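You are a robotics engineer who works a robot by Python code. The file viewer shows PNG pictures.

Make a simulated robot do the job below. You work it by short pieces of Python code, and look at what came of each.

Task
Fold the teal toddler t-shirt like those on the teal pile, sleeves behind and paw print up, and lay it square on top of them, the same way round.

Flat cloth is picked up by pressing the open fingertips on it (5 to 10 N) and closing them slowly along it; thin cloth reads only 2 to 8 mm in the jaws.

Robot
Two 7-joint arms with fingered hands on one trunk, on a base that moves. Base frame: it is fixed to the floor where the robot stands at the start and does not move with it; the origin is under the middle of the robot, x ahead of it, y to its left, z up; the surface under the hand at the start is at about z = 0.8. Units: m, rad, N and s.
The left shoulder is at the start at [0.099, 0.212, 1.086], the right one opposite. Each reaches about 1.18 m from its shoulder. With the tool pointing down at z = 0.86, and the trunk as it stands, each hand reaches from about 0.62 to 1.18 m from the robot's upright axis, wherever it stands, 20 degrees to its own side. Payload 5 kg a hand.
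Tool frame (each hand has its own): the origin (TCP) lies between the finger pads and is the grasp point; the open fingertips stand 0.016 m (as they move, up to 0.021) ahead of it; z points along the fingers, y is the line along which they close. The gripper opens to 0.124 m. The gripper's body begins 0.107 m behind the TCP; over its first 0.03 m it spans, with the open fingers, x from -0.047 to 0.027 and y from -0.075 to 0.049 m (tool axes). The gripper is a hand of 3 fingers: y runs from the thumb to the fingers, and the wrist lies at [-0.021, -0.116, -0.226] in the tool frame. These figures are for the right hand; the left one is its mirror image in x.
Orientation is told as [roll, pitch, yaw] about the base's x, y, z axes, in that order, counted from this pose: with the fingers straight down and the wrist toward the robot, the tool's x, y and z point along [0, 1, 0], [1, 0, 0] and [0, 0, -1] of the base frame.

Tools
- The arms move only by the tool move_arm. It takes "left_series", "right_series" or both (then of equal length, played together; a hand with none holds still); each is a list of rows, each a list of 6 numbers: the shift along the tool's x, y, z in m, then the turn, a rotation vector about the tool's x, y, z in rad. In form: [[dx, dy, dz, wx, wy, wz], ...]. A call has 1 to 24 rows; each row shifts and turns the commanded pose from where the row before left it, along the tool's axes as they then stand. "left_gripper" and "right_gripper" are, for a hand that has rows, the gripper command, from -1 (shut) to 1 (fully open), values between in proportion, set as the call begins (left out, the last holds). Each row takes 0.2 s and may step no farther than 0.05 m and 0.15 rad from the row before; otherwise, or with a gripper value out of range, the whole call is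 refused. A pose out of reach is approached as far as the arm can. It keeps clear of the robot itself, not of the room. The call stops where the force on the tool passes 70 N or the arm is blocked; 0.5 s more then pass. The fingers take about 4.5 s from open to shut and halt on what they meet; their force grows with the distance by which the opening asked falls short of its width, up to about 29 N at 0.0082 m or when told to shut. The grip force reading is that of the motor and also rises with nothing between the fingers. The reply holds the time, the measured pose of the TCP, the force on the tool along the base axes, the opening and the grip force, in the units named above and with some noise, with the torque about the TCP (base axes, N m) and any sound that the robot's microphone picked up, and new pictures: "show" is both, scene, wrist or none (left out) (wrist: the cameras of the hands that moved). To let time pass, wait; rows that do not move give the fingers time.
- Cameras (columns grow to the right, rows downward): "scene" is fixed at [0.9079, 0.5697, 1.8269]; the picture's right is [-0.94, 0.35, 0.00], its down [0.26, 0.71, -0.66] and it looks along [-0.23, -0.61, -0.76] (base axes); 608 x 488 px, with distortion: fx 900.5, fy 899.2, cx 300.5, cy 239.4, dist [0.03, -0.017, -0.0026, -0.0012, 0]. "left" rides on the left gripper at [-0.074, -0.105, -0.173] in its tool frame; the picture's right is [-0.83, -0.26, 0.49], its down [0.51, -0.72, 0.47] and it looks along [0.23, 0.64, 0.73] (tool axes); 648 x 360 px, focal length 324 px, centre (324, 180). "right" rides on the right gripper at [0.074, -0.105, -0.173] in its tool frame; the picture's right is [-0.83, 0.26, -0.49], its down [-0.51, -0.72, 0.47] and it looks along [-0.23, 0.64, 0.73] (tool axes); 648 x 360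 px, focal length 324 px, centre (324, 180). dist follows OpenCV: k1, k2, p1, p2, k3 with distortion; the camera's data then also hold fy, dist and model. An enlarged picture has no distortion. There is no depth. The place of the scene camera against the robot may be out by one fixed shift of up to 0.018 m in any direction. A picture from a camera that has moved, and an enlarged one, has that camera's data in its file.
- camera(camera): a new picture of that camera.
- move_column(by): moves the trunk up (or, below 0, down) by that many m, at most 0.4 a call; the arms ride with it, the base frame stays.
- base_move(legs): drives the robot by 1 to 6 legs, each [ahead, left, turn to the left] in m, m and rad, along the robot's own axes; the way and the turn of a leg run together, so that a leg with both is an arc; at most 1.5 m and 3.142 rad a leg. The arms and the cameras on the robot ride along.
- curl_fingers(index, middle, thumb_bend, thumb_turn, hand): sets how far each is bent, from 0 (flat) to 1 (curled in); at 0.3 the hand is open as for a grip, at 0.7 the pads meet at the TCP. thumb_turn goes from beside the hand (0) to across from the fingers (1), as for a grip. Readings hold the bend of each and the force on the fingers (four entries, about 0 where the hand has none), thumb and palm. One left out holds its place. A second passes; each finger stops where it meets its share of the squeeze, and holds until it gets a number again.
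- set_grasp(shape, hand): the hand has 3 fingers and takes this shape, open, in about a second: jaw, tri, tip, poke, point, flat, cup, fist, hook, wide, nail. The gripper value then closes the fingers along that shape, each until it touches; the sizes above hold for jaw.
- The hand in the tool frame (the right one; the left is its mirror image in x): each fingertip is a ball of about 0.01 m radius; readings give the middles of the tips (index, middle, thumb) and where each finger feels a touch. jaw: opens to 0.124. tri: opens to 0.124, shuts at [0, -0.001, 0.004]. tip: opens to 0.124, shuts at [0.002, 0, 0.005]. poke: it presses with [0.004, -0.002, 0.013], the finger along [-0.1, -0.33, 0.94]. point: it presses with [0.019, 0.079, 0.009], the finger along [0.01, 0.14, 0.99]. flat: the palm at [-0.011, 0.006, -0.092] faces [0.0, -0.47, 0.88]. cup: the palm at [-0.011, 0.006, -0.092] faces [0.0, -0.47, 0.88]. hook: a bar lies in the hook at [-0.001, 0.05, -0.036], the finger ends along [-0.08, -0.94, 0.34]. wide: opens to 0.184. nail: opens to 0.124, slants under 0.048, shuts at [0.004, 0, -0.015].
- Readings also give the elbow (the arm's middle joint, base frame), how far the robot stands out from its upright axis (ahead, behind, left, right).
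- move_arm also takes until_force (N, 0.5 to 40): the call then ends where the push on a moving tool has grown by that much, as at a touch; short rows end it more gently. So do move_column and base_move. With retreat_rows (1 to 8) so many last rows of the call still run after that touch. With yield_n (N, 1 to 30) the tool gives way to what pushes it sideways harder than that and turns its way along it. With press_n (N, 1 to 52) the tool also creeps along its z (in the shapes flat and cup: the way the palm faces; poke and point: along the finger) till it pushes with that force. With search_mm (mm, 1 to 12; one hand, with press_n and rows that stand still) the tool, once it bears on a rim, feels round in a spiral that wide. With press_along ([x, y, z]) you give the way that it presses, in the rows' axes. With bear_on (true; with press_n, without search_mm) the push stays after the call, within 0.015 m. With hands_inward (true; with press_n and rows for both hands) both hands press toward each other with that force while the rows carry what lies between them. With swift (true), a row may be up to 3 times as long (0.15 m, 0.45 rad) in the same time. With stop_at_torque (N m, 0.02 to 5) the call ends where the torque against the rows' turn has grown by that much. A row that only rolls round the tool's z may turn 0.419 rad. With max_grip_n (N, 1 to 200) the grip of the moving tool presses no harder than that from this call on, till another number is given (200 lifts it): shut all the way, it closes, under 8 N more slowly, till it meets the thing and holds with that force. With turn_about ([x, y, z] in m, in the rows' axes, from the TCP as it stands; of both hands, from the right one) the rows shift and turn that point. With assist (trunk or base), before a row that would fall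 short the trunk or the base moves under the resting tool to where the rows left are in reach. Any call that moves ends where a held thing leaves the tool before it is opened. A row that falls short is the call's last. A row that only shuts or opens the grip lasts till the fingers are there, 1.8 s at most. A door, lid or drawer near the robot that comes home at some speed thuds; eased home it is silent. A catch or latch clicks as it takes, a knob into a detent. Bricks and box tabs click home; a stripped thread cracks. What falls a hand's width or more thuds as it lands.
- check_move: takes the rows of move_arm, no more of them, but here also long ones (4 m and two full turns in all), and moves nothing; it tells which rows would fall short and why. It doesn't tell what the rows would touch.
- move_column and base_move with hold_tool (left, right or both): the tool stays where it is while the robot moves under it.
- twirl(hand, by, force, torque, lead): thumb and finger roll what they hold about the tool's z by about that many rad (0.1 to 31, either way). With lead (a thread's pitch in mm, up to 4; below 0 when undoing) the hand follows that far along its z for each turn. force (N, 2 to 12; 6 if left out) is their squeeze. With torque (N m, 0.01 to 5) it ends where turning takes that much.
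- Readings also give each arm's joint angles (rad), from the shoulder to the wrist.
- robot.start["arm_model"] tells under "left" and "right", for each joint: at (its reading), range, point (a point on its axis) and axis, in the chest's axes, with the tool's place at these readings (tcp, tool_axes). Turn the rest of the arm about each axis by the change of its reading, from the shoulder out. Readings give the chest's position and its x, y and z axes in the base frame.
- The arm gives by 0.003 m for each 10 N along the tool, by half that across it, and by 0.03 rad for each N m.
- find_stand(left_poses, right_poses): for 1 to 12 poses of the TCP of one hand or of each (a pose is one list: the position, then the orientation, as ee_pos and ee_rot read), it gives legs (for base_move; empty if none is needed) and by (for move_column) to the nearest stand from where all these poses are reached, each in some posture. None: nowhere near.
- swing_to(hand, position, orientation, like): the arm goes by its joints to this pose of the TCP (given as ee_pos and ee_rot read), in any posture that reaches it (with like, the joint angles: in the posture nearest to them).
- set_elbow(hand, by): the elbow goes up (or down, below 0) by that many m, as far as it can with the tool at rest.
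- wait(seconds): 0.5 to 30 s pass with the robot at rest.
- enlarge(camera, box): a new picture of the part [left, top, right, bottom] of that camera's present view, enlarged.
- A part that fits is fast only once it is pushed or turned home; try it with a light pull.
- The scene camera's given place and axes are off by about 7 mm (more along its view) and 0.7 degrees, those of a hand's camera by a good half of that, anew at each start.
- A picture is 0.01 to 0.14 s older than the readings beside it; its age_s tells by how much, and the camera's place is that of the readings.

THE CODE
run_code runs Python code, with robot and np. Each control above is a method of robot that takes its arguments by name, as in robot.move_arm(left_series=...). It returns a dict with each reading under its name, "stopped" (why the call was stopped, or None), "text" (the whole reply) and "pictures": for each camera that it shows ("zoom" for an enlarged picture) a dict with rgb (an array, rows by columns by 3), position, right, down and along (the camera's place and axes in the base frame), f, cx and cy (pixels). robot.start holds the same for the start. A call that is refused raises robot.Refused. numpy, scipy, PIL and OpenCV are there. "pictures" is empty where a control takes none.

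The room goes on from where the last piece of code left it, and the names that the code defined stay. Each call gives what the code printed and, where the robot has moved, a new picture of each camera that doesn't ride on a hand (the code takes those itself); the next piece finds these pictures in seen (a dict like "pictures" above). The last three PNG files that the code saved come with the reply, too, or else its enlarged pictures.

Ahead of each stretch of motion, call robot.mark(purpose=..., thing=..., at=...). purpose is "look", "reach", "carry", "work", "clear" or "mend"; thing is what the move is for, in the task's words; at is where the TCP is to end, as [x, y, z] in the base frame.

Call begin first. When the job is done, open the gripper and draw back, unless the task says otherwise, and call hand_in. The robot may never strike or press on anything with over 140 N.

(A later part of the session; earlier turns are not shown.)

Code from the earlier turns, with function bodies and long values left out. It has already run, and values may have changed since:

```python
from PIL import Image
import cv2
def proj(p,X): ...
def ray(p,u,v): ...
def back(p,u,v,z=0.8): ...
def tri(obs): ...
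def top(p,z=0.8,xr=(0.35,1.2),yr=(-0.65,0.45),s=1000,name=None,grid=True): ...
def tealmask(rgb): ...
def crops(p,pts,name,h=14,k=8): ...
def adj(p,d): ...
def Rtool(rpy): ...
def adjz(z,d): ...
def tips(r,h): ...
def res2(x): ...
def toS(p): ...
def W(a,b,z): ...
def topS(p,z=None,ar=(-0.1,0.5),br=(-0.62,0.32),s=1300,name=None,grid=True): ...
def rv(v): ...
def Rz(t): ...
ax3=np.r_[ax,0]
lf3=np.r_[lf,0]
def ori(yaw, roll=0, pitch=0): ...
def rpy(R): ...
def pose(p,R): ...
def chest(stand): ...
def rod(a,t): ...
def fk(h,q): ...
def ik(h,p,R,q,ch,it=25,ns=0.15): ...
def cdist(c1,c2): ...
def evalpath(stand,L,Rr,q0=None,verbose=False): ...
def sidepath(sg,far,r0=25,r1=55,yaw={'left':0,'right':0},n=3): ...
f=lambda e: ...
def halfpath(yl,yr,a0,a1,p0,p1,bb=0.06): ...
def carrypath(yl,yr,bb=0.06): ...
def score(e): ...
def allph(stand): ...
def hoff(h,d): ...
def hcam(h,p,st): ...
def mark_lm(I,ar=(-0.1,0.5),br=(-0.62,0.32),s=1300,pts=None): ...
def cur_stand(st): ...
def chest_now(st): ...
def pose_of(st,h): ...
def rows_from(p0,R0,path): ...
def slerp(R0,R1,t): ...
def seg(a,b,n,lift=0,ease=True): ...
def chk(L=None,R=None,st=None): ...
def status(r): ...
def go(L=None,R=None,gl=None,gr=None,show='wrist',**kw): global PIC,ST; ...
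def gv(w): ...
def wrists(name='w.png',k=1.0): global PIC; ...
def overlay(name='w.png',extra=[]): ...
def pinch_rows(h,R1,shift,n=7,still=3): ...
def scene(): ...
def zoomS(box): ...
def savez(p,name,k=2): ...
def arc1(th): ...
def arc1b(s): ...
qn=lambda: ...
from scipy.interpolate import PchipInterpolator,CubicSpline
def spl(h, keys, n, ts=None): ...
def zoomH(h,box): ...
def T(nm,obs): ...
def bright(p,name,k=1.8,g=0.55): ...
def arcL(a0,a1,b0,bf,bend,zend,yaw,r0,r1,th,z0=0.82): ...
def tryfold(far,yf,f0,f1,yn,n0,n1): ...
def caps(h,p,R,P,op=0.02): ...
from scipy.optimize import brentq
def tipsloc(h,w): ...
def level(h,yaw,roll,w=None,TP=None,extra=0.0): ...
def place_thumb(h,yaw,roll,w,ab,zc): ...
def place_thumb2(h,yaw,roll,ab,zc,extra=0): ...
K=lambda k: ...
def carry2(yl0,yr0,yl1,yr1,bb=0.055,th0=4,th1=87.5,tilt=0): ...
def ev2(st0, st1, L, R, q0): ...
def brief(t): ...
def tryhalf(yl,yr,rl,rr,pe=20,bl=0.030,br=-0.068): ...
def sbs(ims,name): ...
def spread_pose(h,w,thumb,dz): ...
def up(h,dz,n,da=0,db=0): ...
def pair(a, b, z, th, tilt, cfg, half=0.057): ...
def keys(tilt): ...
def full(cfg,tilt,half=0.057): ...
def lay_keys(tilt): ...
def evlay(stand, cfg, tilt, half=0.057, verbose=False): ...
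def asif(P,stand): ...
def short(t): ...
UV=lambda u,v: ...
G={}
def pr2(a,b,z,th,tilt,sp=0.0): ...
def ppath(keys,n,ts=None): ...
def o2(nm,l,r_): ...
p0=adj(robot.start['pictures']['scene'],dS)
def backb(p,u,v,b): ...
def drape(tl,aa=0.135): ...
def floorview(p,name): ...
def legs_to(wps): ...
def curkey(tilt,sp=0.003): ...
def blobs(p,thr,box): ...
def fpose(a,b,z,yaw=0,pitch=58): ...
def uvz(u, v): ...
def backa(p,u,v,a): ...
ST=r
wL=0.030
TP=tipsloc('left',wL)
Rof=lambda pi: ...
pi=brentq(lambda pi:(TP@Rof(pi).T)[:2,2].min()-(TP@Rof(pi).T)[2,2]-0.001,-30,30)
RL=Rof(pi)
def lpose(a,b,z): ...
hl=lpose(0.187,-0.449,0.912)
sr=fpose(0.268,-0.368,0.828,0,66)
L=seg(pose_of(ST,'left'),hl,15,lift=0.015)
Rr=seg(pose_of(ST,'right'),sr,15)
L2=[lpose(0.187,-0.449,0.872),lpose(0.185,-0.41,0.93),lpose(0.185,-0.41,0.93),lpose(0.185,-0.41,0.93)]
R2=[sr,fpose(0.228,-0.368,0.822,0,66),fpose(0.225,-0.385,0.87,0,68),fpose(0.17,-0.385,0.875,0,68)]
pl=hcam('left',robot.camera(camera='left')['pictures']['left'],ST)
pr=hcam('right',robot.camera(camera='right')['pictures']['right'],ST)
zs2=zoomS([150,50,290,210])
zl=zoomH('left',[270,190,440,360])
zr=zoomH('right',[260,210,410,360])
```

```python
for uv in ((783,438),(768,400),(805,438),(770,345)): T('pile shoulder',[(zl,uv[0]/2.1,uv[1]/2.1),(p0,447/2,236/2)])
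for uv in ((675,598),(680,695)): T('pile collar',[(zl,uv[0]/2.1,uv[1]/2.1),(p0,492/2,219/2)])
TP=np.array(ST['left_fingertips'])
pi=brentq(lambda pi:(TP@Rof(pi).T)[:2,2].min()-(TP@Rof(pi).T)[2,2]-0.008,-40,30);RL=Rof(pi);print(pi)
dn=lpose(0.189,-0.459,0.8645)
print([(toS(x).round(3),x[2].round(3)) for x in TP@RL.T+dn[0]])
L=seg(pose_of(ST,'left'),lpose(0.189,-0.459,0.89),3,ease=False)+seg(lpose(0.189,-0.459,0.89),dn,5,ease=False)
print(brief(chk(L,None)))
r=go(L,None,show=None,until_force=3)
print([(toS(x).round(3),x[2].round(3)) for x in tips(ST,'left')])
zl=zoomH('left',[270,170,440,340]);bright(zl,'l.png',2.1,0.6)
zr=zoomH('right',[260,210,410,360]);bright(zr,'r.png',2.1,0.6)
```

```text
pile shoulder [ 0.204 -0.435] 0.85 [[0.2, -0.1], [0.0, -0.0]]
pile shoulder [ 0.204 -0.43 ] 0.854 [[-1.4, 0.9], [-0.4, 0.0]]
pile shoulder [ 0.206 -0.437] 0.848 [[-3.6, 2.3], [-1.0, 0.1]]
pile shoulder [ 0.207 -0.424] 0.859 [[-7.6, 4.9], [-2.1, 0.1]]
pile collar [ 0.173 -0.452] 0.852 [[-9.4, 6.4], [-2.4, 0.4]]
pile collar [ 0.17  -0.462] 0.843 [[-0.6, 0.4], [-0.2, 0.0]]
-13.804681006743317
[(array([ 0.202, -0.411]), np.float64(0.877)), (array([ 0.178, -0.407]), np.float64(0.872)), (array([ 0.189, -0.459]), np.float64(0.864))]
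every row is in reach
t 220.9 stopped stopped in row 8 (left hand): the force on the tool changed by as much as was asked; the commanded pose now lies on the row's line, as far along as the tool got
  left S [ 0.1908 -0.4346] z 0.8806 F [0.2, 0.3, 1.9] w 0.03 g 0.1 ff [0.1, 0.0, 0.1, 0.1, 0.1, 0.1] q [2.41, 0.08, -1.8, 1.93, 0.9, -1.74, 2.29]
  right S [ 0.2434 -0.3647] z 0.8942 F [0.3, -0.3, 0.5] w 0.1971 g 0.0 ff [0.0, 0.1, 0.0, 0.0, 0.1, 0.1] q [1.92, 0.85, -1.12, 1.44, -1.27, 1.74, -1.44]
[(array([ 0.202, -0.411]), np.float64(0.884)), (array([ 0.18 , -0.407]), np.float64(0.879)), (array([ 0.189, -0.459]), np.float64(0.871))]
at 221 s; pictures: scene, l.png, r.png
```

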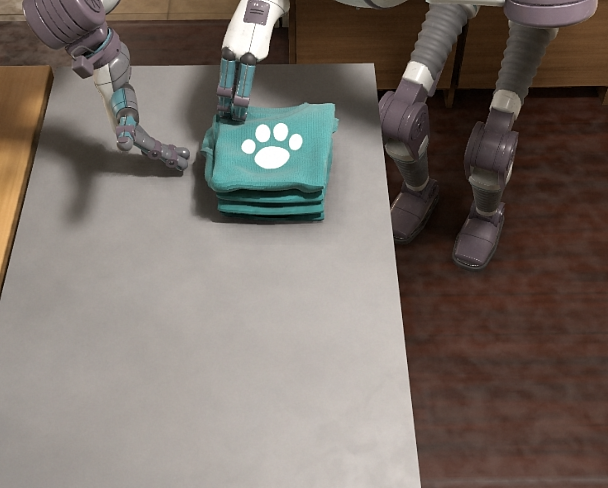

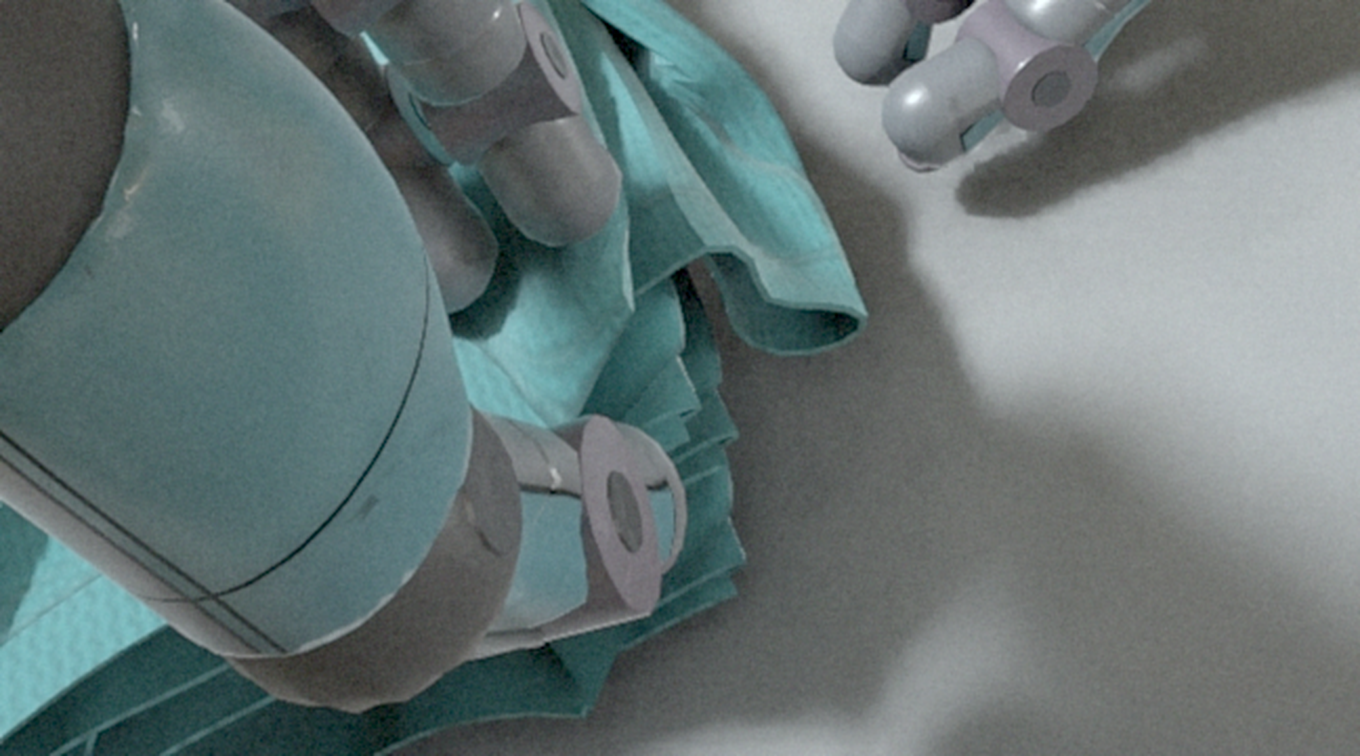

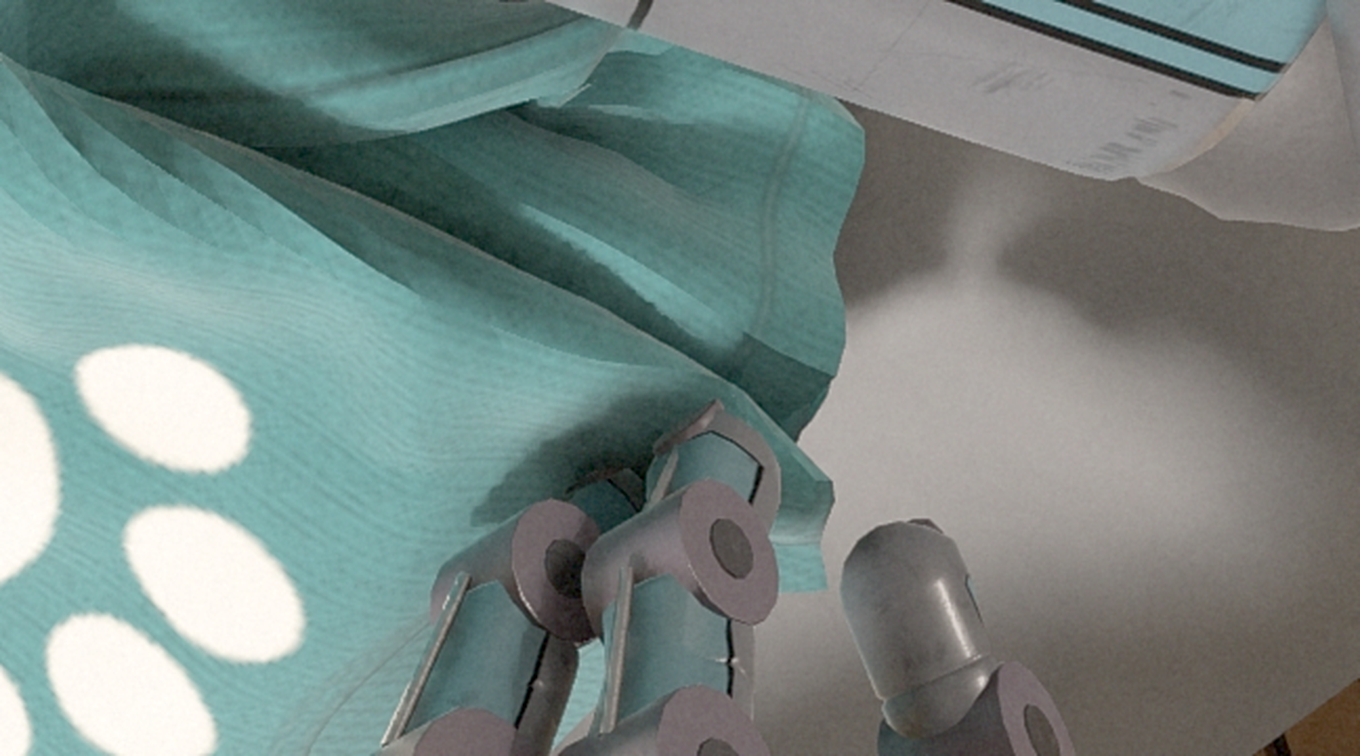

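```python
TP=np.array(ST['left_fingertips']);pm=tips(ST,'left')[1]
RL=Rof(pi-7.5);p1=pm-RL@TP[1]
print([(toS(x).round(3),x[2].round(3)) for x in TP@RL.T+p1])
robot.mark(purpose='work',thing='teal toddler t-shirt',at=[float(x) for x in p1+[0,0,0.055]])
r=go(seg(pose_of(ST,'left'),(p1,RL),2),None,show=None)
p1,RL=pose_of(ST,'left')
L=seg((p1,RL),(p1+lf3*0.006+[0,0,0.002],RL),6,ease=False);L+=[L[-1]]*2
r=go(L,None,gl=-1,show=None,press_n=2.5)
print([(toS(x).round(3),x[2].round(3)) for x in tips(ST,'left')])
zl=zoomH('left',[270,170,440,340]);bright(zl,'l.png',2.1,0.6)
zr=zoomH('right',[260,210,410,360]);bright(zr,'r.png',2.1,0.6)
```

```text
[(array([ 0.202, -0.411]), np.float64(0.883)), (array([ 0.18 , -0.407]), np.float64(0.879)), (array([ 0.189, -0.458]), np.float64(0.865))]
t 221.7 stopped None
  left S [ 0.1908 -0.4344] z 0.8778 F [-0.1, -0.2, 1.6] w 0.0297 g 0.0 ff [0.1, 0.0, 0.0, 0.1, 0.1, 0.1] q [2.42, 0.04, -1.85, 1.95, 0.81, -1.81, 2.33]
  right S [ 0.2433 -0.3646] z 0.8943 F [0.2, -0.1, 0.6] w 0.1971 g 0.0 ff [0.0, 0.0, 0.0, 0.0, 0.0, 0.0] q [1.92, 0.85, -1.12, 1.44, -1.27, 1.74, -1.44]
t 223.8 stopped None
  left S [ 0.191  -0.4286] z 0.879 F [-0.5, -0.4, 1.4] w 0.0059 g 13.4 ff [0.0, 0.0, 0.0, 0.0, 0.1, 0.0] q [2.42, 0.05, -1.85, 1.95, 0.81, -1.8, 2.32]
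  right S [ 0.2434 -0.3647] z 0.8943 F [0.3, -0.1, 0.6] w 0.1971 g 0.1 ff [0.0, 0.0, 0.0, 0.0, 0.1, 0.0] q [1.92, 0.85, -1.12, 1.44, -1.27, 1.74, -1.44]
[(array([ 0.201, -0.428]), np.float64(0.877)), (array([ 0.177, -0.416]), np.float64(0.878)), (array([ 0.19 , -0.439]), np.float64(0.874))]
at 224 s; pictures: scene, l.png, r.png
```

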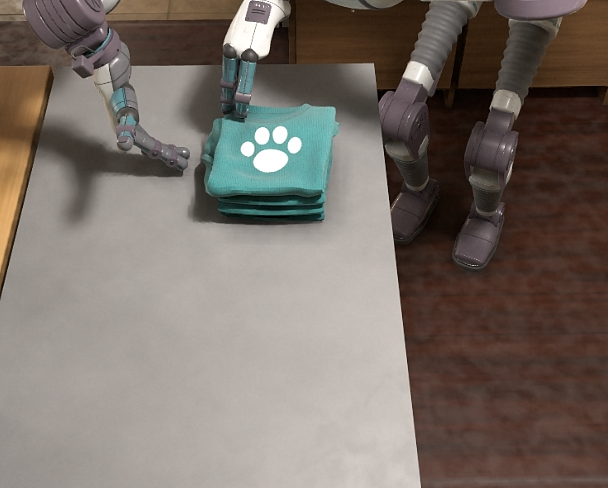

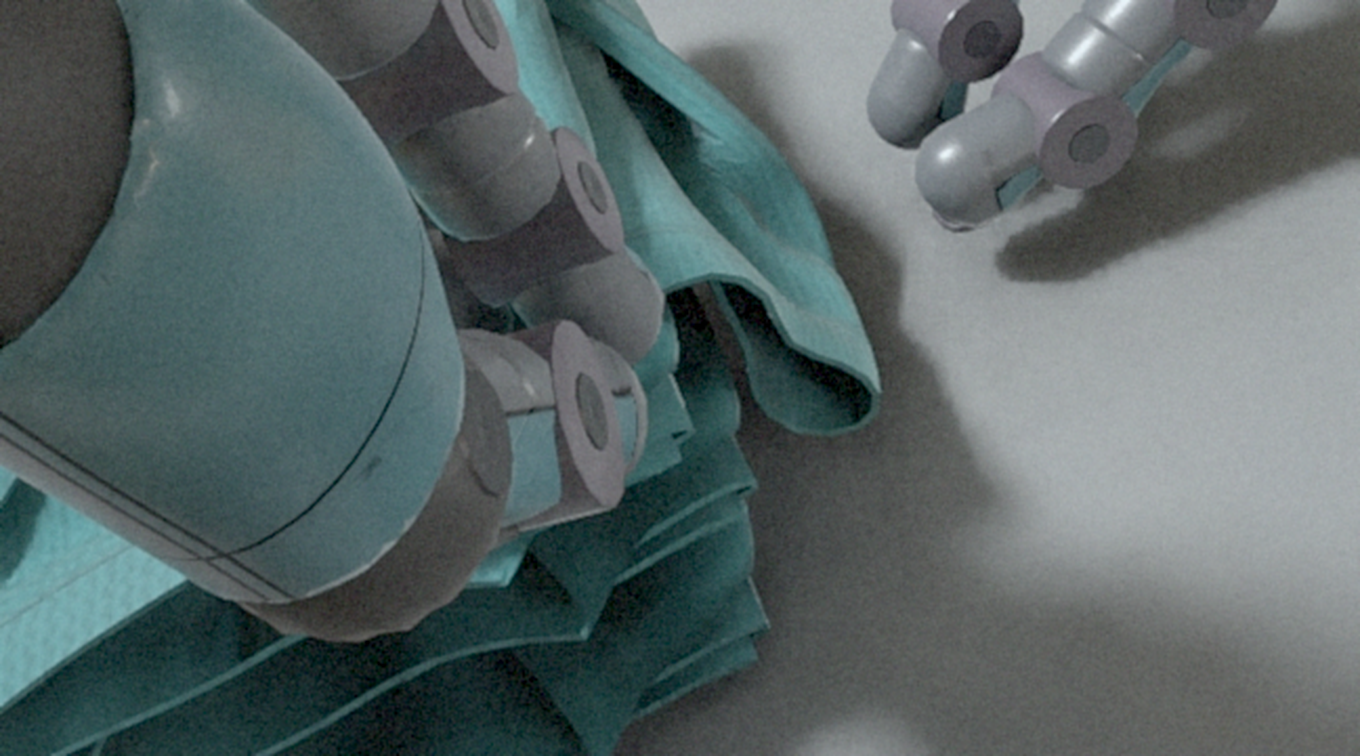

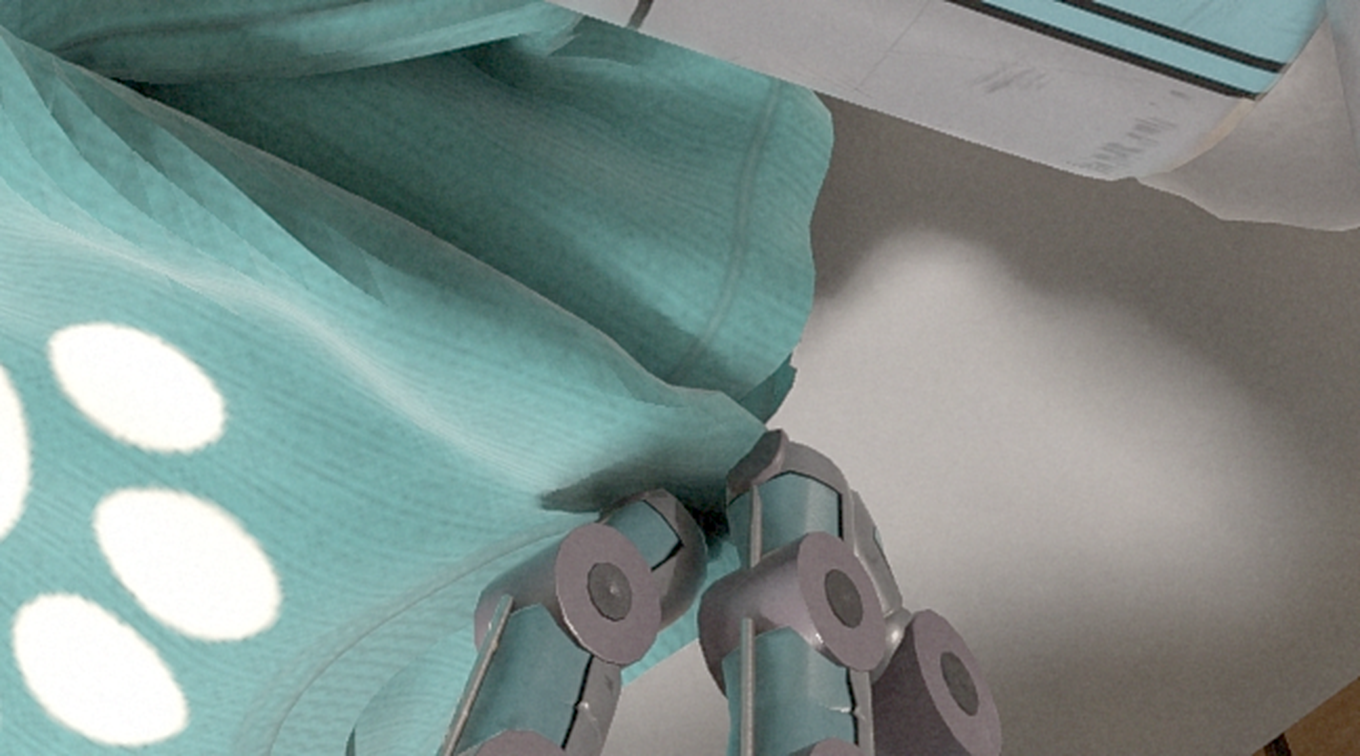

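```python
p1,RL=pose_of(ST,'left');PLAY=(p1.copy(),RL.copy())
L=seg((p1,RL),(p1+lf3*0.002+[0,0,0.028],RL),5)
r=go(L,None,show=None)
print([(toS(x).round(3),x[2].round(3)) for x in tips(ST,'left')])
zl=zoomH('left',[270,170,440,340]);bright(zl,'l.png',2.1,0.6)
zr=zoomH('right',[240,200,410,360]);bright(zr,'r.png',2.1,0.6)
zs2=zoomS([170,70,350,230]);bright(zs2,'z.png',1.8,0.7)
```

```text
t 225.6 stopped None
  left S [ 0.192  -0.4268] z 0.9068 F [-0.1, -0.2, 0.0] w 0.0 g 27.3 ff [0.0, 0.1, 0.0, 0.0, 0.0, 0.1] q [2.46, 0.06, -1.82, 1.95, 0.84, -1.8, 2.29]
  right S [ 0.2433 -0.3646] z 0.8934 F [-0.1, -0.1, 0.4] w 0.1971 g 0.2 ff [0.1, 0.0, 0.1, 0.1, 0.1, 0.0] q [1.93, 0.85, -1.12, 1.45, -1.27, 1.74, -1.44]
[(array([ 0.201, -0.428]), np.float64(0.904)), (array([ 0.178, -0.414]), np.float64(0.904)), (array([ 0.188, -0.431]), np.float64(0.902))]
at 227 s; pictures: scene, l.png, r.png, z.png
```

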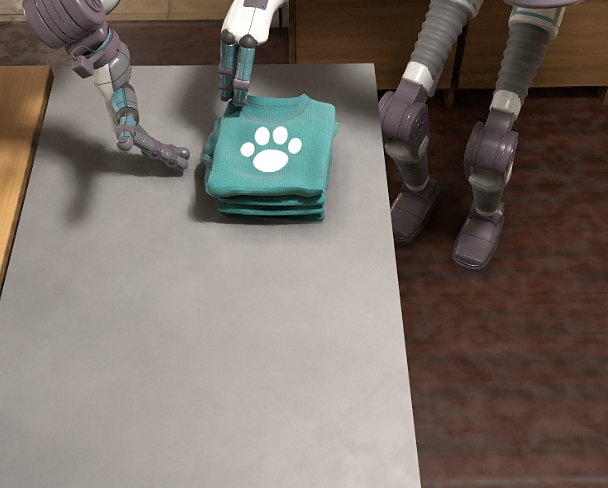

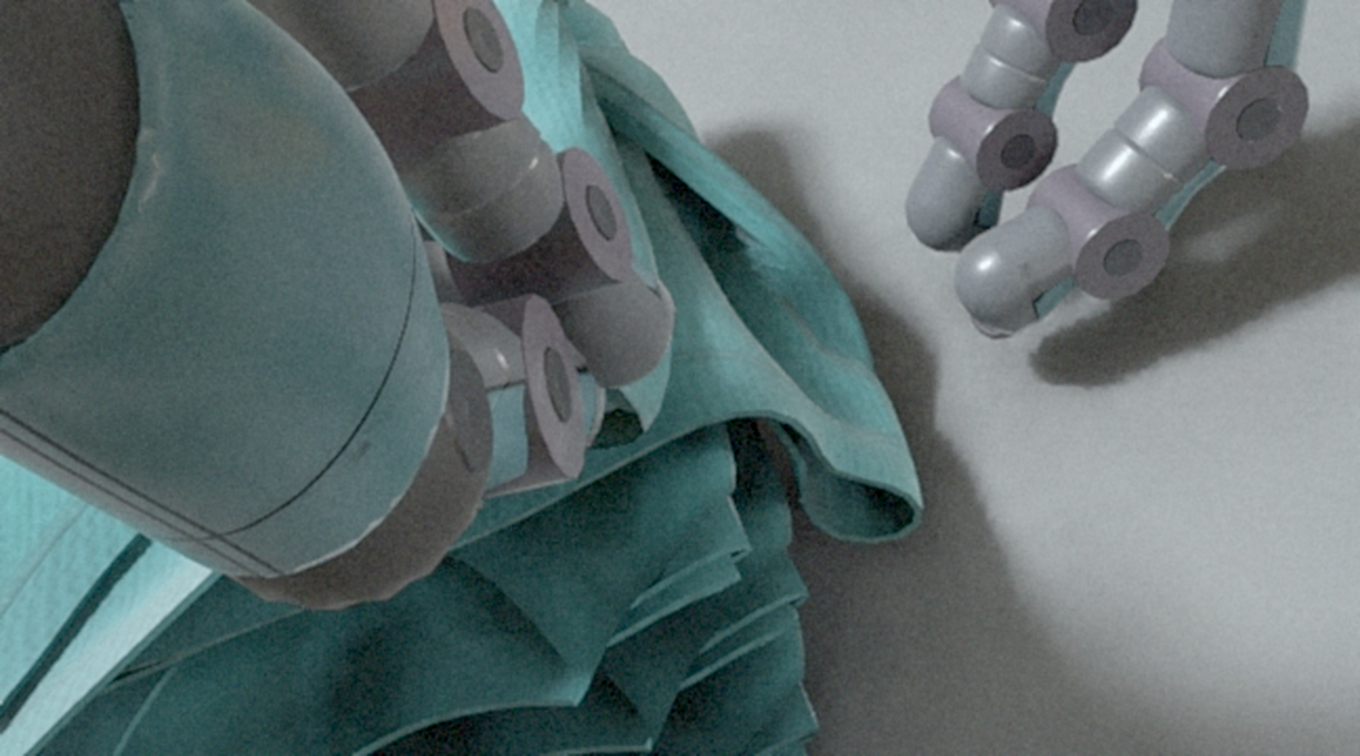

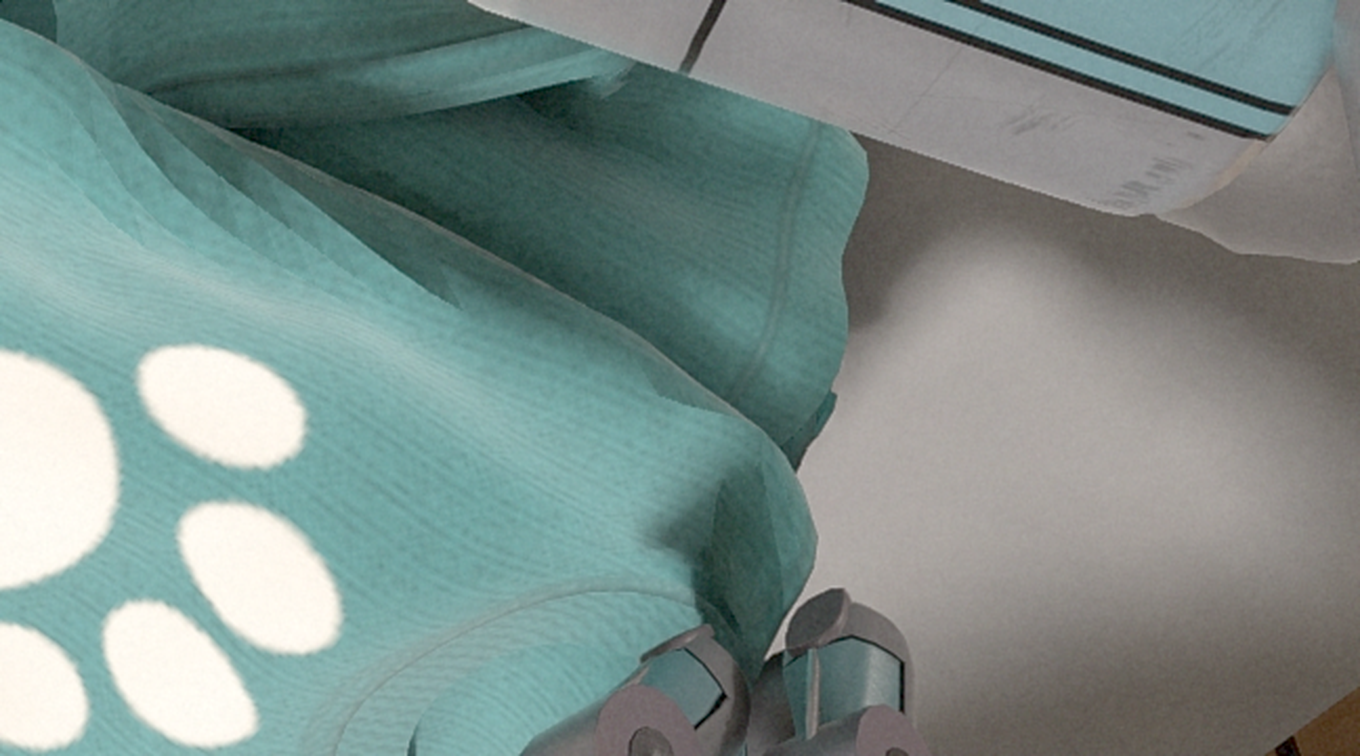

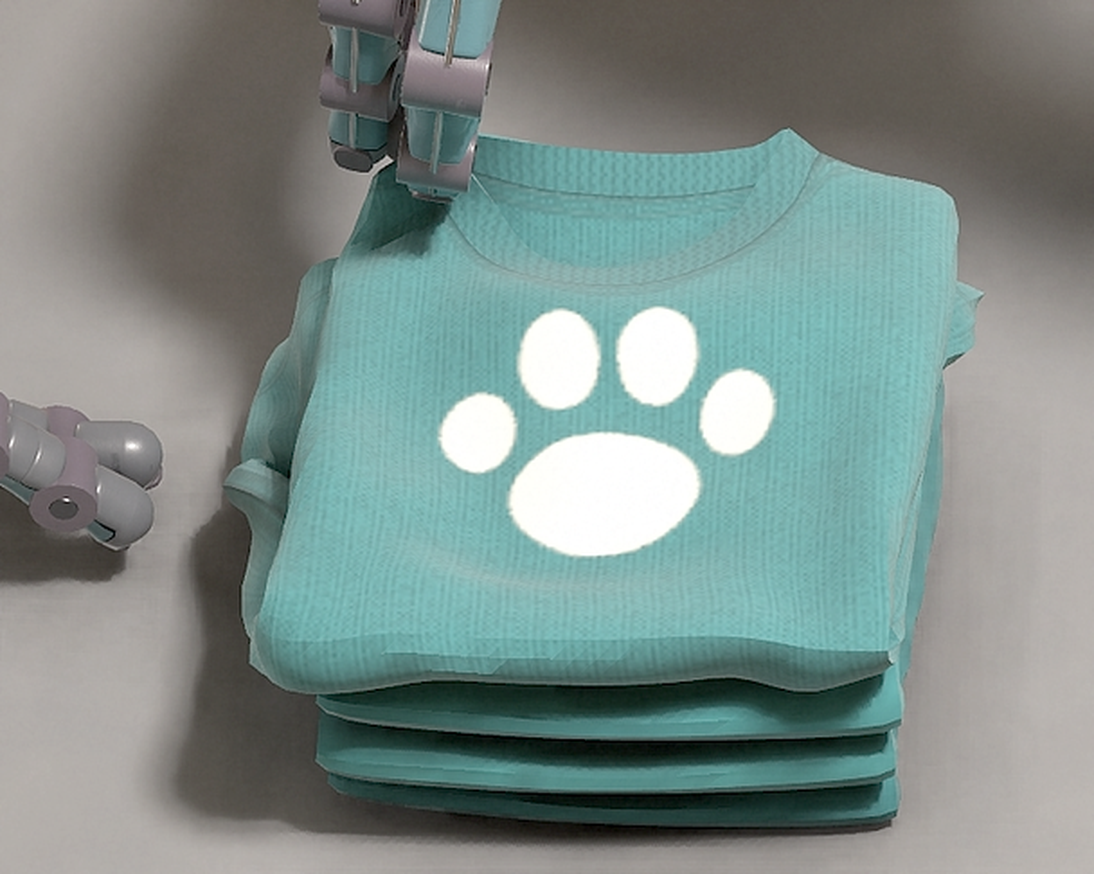

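```python
p1,RL=pose_of(ST,'left')
L=seg((p1,RL),(p1+lf3*0.003+ax3*0.002+[0,0,0.043],RL),8)
Rr=seg(pose_of(ST,'right'),fpose(0.256,-0.365,0.822,0,66),3,ease=False)+seg(fpose(0.256,-0.365,0.822,0,66),fpose(0.23,-0.368,0.822,0,66),5,ease=False)
print(brief(chk(L,Rr)))
r=go(L,Rr,show=None,until_force=5)
for h in G: print(h,[(toS(x).round(3),x[2].round(3)) for x in tips(ST,h)])
zl=zoomH('left',[270,190,440,360]);bright(zl,'l.png',2.1,0.6)
pr=hcam('right',robot.camera(camera='right')['pictures']['right'],ST);bright(pr,'r.png',2,0.6)
zs2=zoomS([170,60,350,230]);bright(zs2,'z.png',1.8,0.7)
```

```text
every row is in reach
t 229.1 stopped None
  left S [ 0.1933 -0.4242] z 0.9501 F [-0.1, 0.1, -0.2] w 0.0 g 29.0 ff [0.0, 0.1, 0.0, 0.1, 0.0, 0.0] q [2.5, 0.08, -1.76, 1.94, 0.89, -1.81, 2.24]
  right S [ 0.205  -0.3657] z 0.8896 F [0.3, -0.3, 0.8] w 0.1971 g 0.3 ff [0.0, 0.0, 0.0, 0.0, 0.0, 0.1] q [1.91, 0.85, -1.12, 1.53, -1.27, 1.7, -1.36]
left [(array([ 0.202, -0.425]), np.float64(0.948)), (array([ 0.18 , -0.411]), np.float64(0.948)), (array([ 0.188, -0.428]), np.float64(0.947))]
right [(array([ 0.23 , -0.356]), np.float64(0.823)), (array([ 0.23 , -0.381]), np.float64(0.822)), (array([ 0.282, -0.233]), np.float64(0.988))]
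at 229 s; pictures: scene, l.png, r.png, z.png
```

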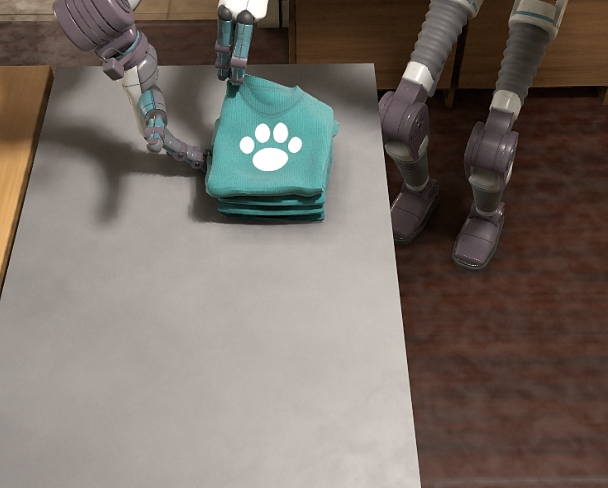

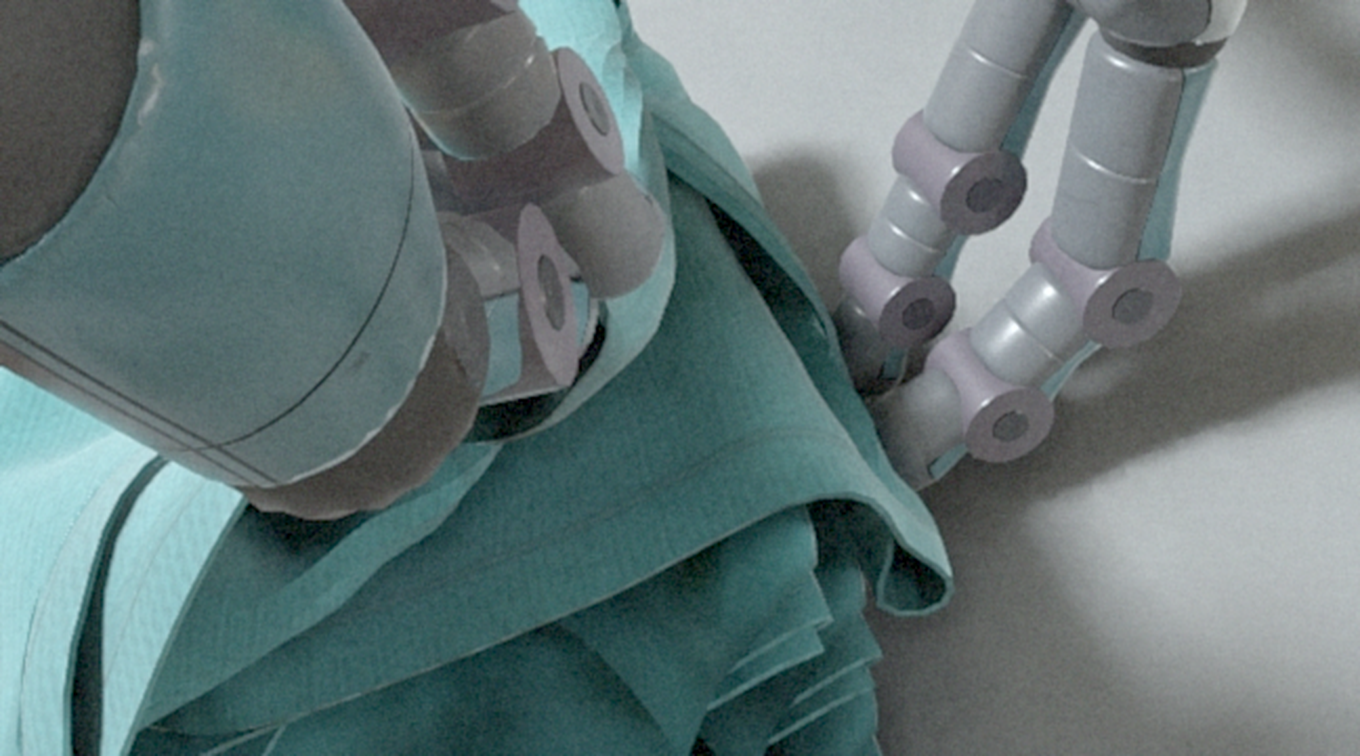

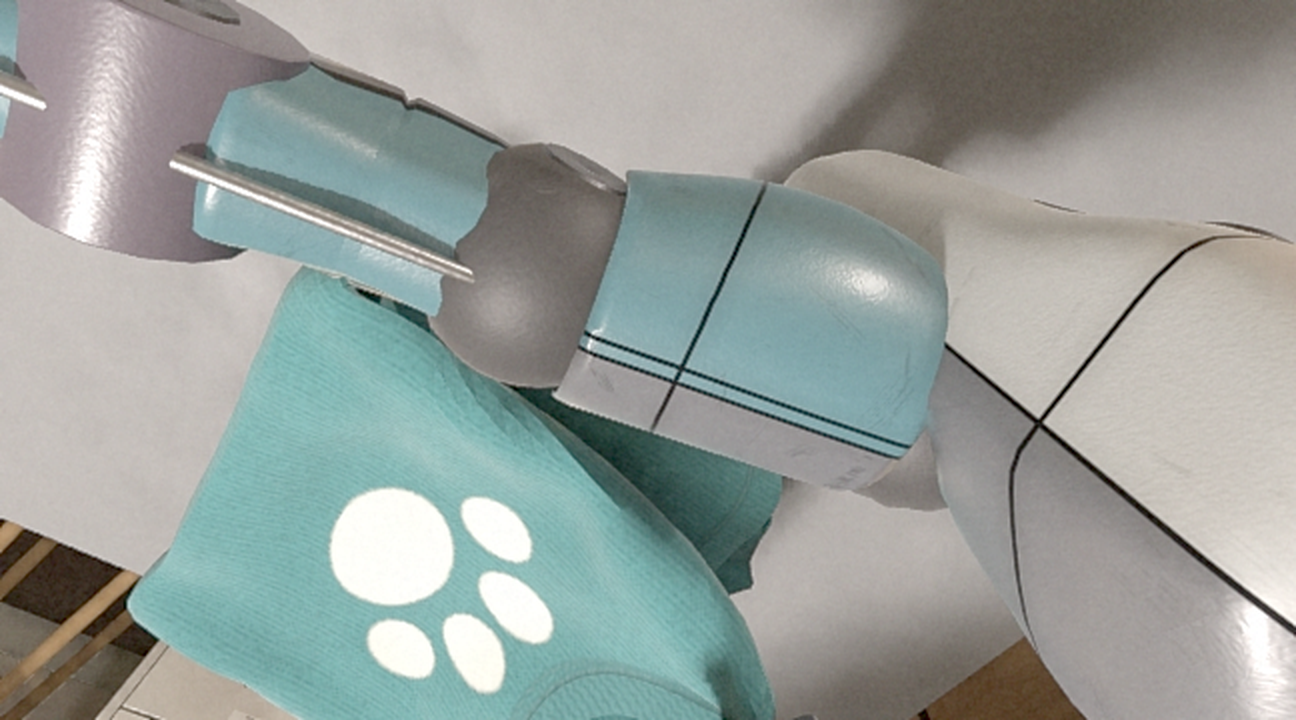

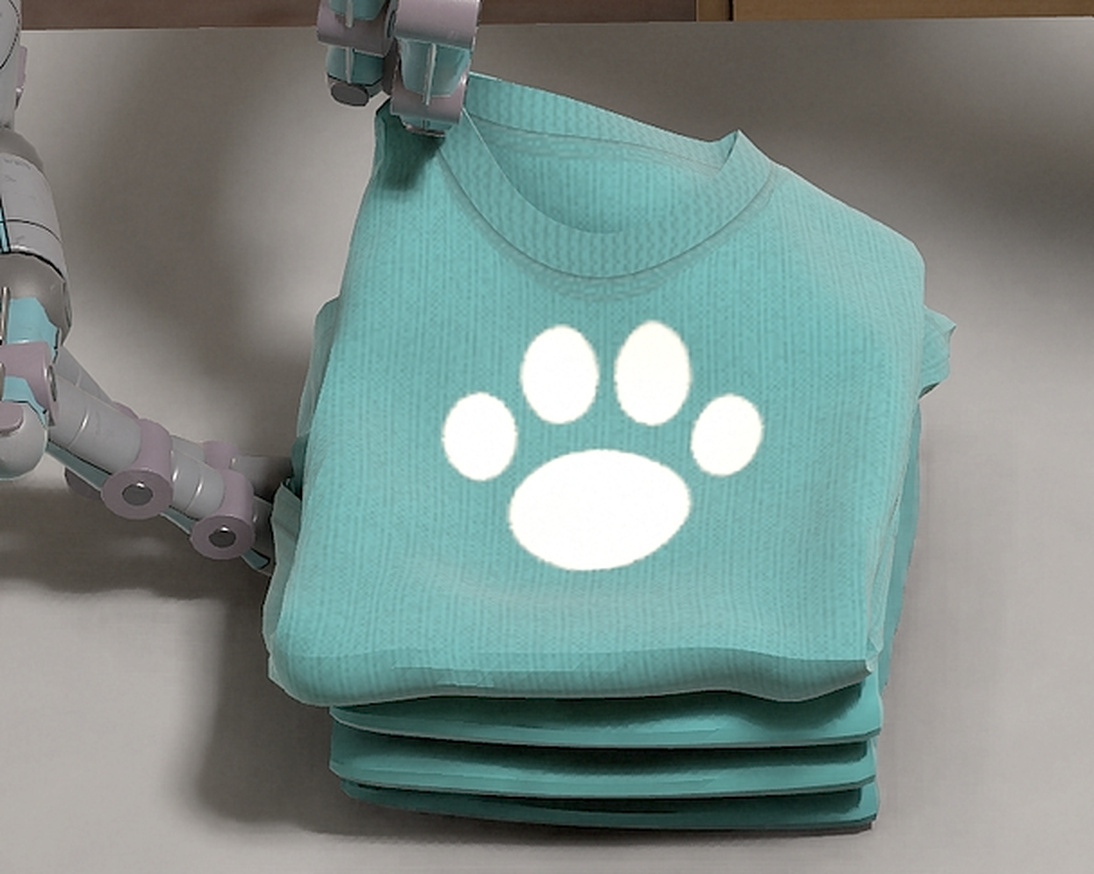

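```python
def fpath(keys,n,ts=None):
    Kk=np.array(keys,float);ts=np.linspace(0,1,len(Kk)) if ts is None else np.array(ts,float)
    F=PchipInterpolator(ts,Kk);return [fpose(k[0],k[1],k[2],0,k[3]) for k in F(np.linspace(0,ts[-1],n+1)[1:])]
ks=[(0.23,-0.368,0.822,66),(0.228,-0.372,0.838,67),(0.229,-0.379,0.858,69),(0.225,-0.384,0.878,71)]
Rr=fpath(ks,9);print(brief(chk(None,Rr)))
robot.mark(purpose='work',thing='teal toddler t-shirt',at=[float(x) for x in fpose(0.175,-0.384,0.879,0,71)[0]])
r=go(None,Rr,show=None,until_force=5)
print([(toS(x).round(3),x[2].round(3)) for x in tips(ST,'right')])
zl=zoomH('left',[270,190,440,360]);bright(zl,'l.png',2.1,0.6)
zs2=zoomS([150,60,330,230]);bright(zs2,'z.png',1.8,0.7)
```

```text
every row is in reach
t 232.1 stopped None
  left S [ 0.1936 -0.4234] z 0.9493 F [0.2, -0.2, 0.0] w 0.0 g 28.2 ff [0.1, 0.0, 0.0, 0.0, 0.0, 0.1] q [2.5, 0.08, -1.77, 1.94, 0.88, -1.81, 2.24]
  right S [ 0.2059 -0.3802] z 0.9475 F [0.9, 0.1, 0.4] w 0.1971 g 0.0 ff [0.1, 0.0, 0.0, 0.0, 0.1, 0.0] q [1.93, 0.87, -1.07, 1.53, -1.16, 1.75, -1.34]
[(array([ 0.225, -0.371]), np.float64(0.879)), (array([ 0.225, -0.395]), np.float64(0.878)), (array([ 0.292, -0.249]), np.float64(1.038))]
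at 232 s; pictures: scene, l.png, z.png
```

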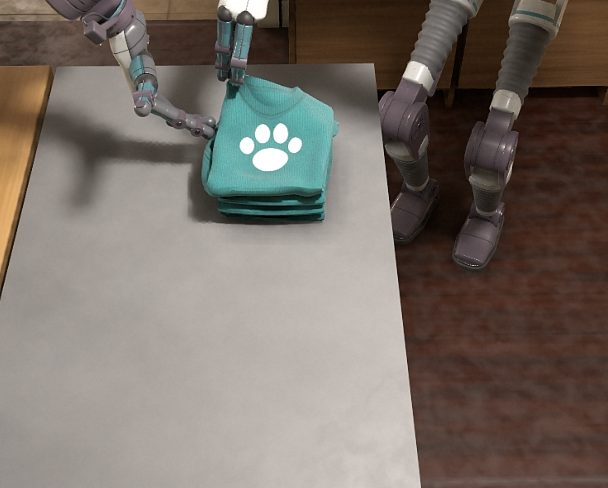

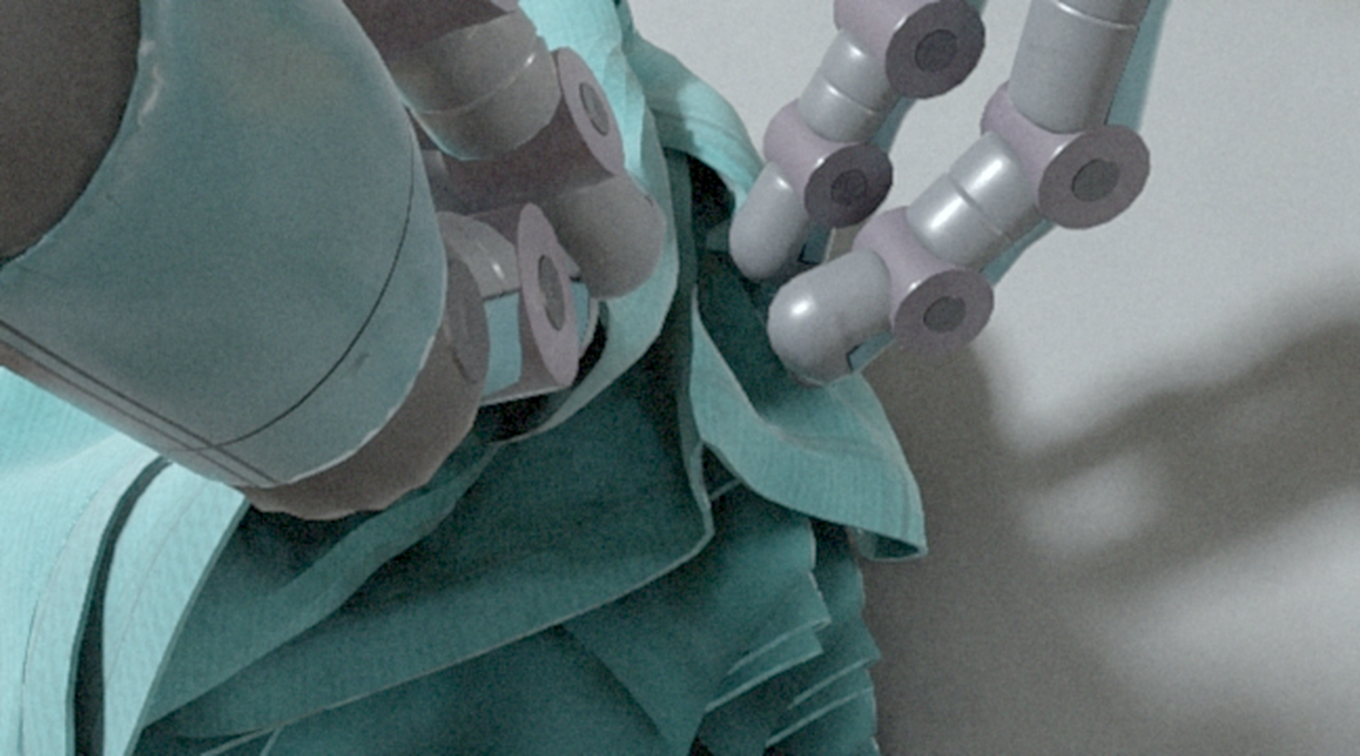

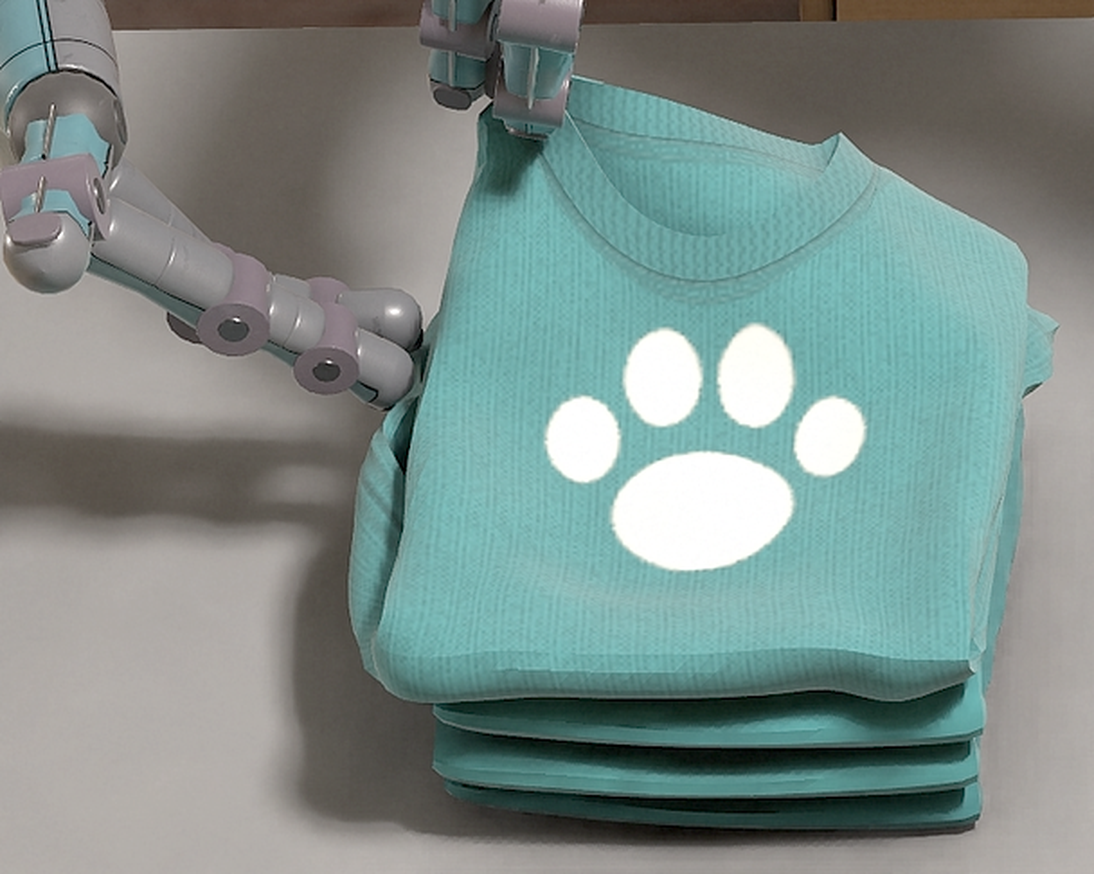

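```python
zr=zoomH('right',[270,170,440,340]);bright(zr,'r.png',2.1,0.5)
for z in (0.84,0.85,0.86,0.87,0.88):
    print(z,[toS(back(zl,u/2.1,v/2.1,z)).round(3) for u,v in ((925,552),(875,385),(712,530),(697,320),(750,185))])
im=cv2.resize((255*(zr['rgb']/255.)**0.5).astype(np.uint8),None,fx=2.1,fy=2.1,interpolation=cv2.INTER_CUBIC)
for (u,v),c in (((925,552),(255,0,0)),((712,530),(255,255,0))):
    for z in (0.83,0.84,0.85,0.86,0.87,0.88):
        q_=proj(zr,back(zl,u/2.1,v/2.1,z))*2.1;cv2.circle(im,(int(q_[0]),int(q_[1])),3,c,-1);cv2.putText(im,f'{z}',(int(q_[0])+4,int(q_[1])),0,0.4,c,1)
Image.fromarray(im).save('r.png')
zs3=zoomS([185,105,245,185]);bright(zs3,'z.png',1.8,0.55)
```

```text
0.84 [array([ 0.223, -0.421]), array([ 0.231, -0.382]), array([ 0.188, -0.396]), array([ 0.203, -0.342]), array([ 0.229, -0.308])]
0.85 [array([ 0.223, -0.428]), array([ 0.23 , -0.391]), array([ 0.189, -0.404]), array([ 0.203, -0.352]), array([ 0.229, -0.32 ])]
0.86 [array([ 0.222, -0.435]), array([ 0.23 , -0.399]), array([ 0.19 , -0.412]), array([ 0.204, -0.362]), array([ 0.228, -0.332])]
0.87 [array([ 0.222, -0.442]), array([ 0.229, -0.408]), array([ 0.191, -0.42 ]), array([ 0.204, -0.373]), array([ 0.228, -0.343])]
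0.88 [array([ 0.222, -0.449]), array([ 0.228, -0.416]), array([ 0.192, -0.428]), array([ 0.205, -0.383]), array([ 0.227, -0.355])]
at 232 s; pictures: r.png, z.png
```

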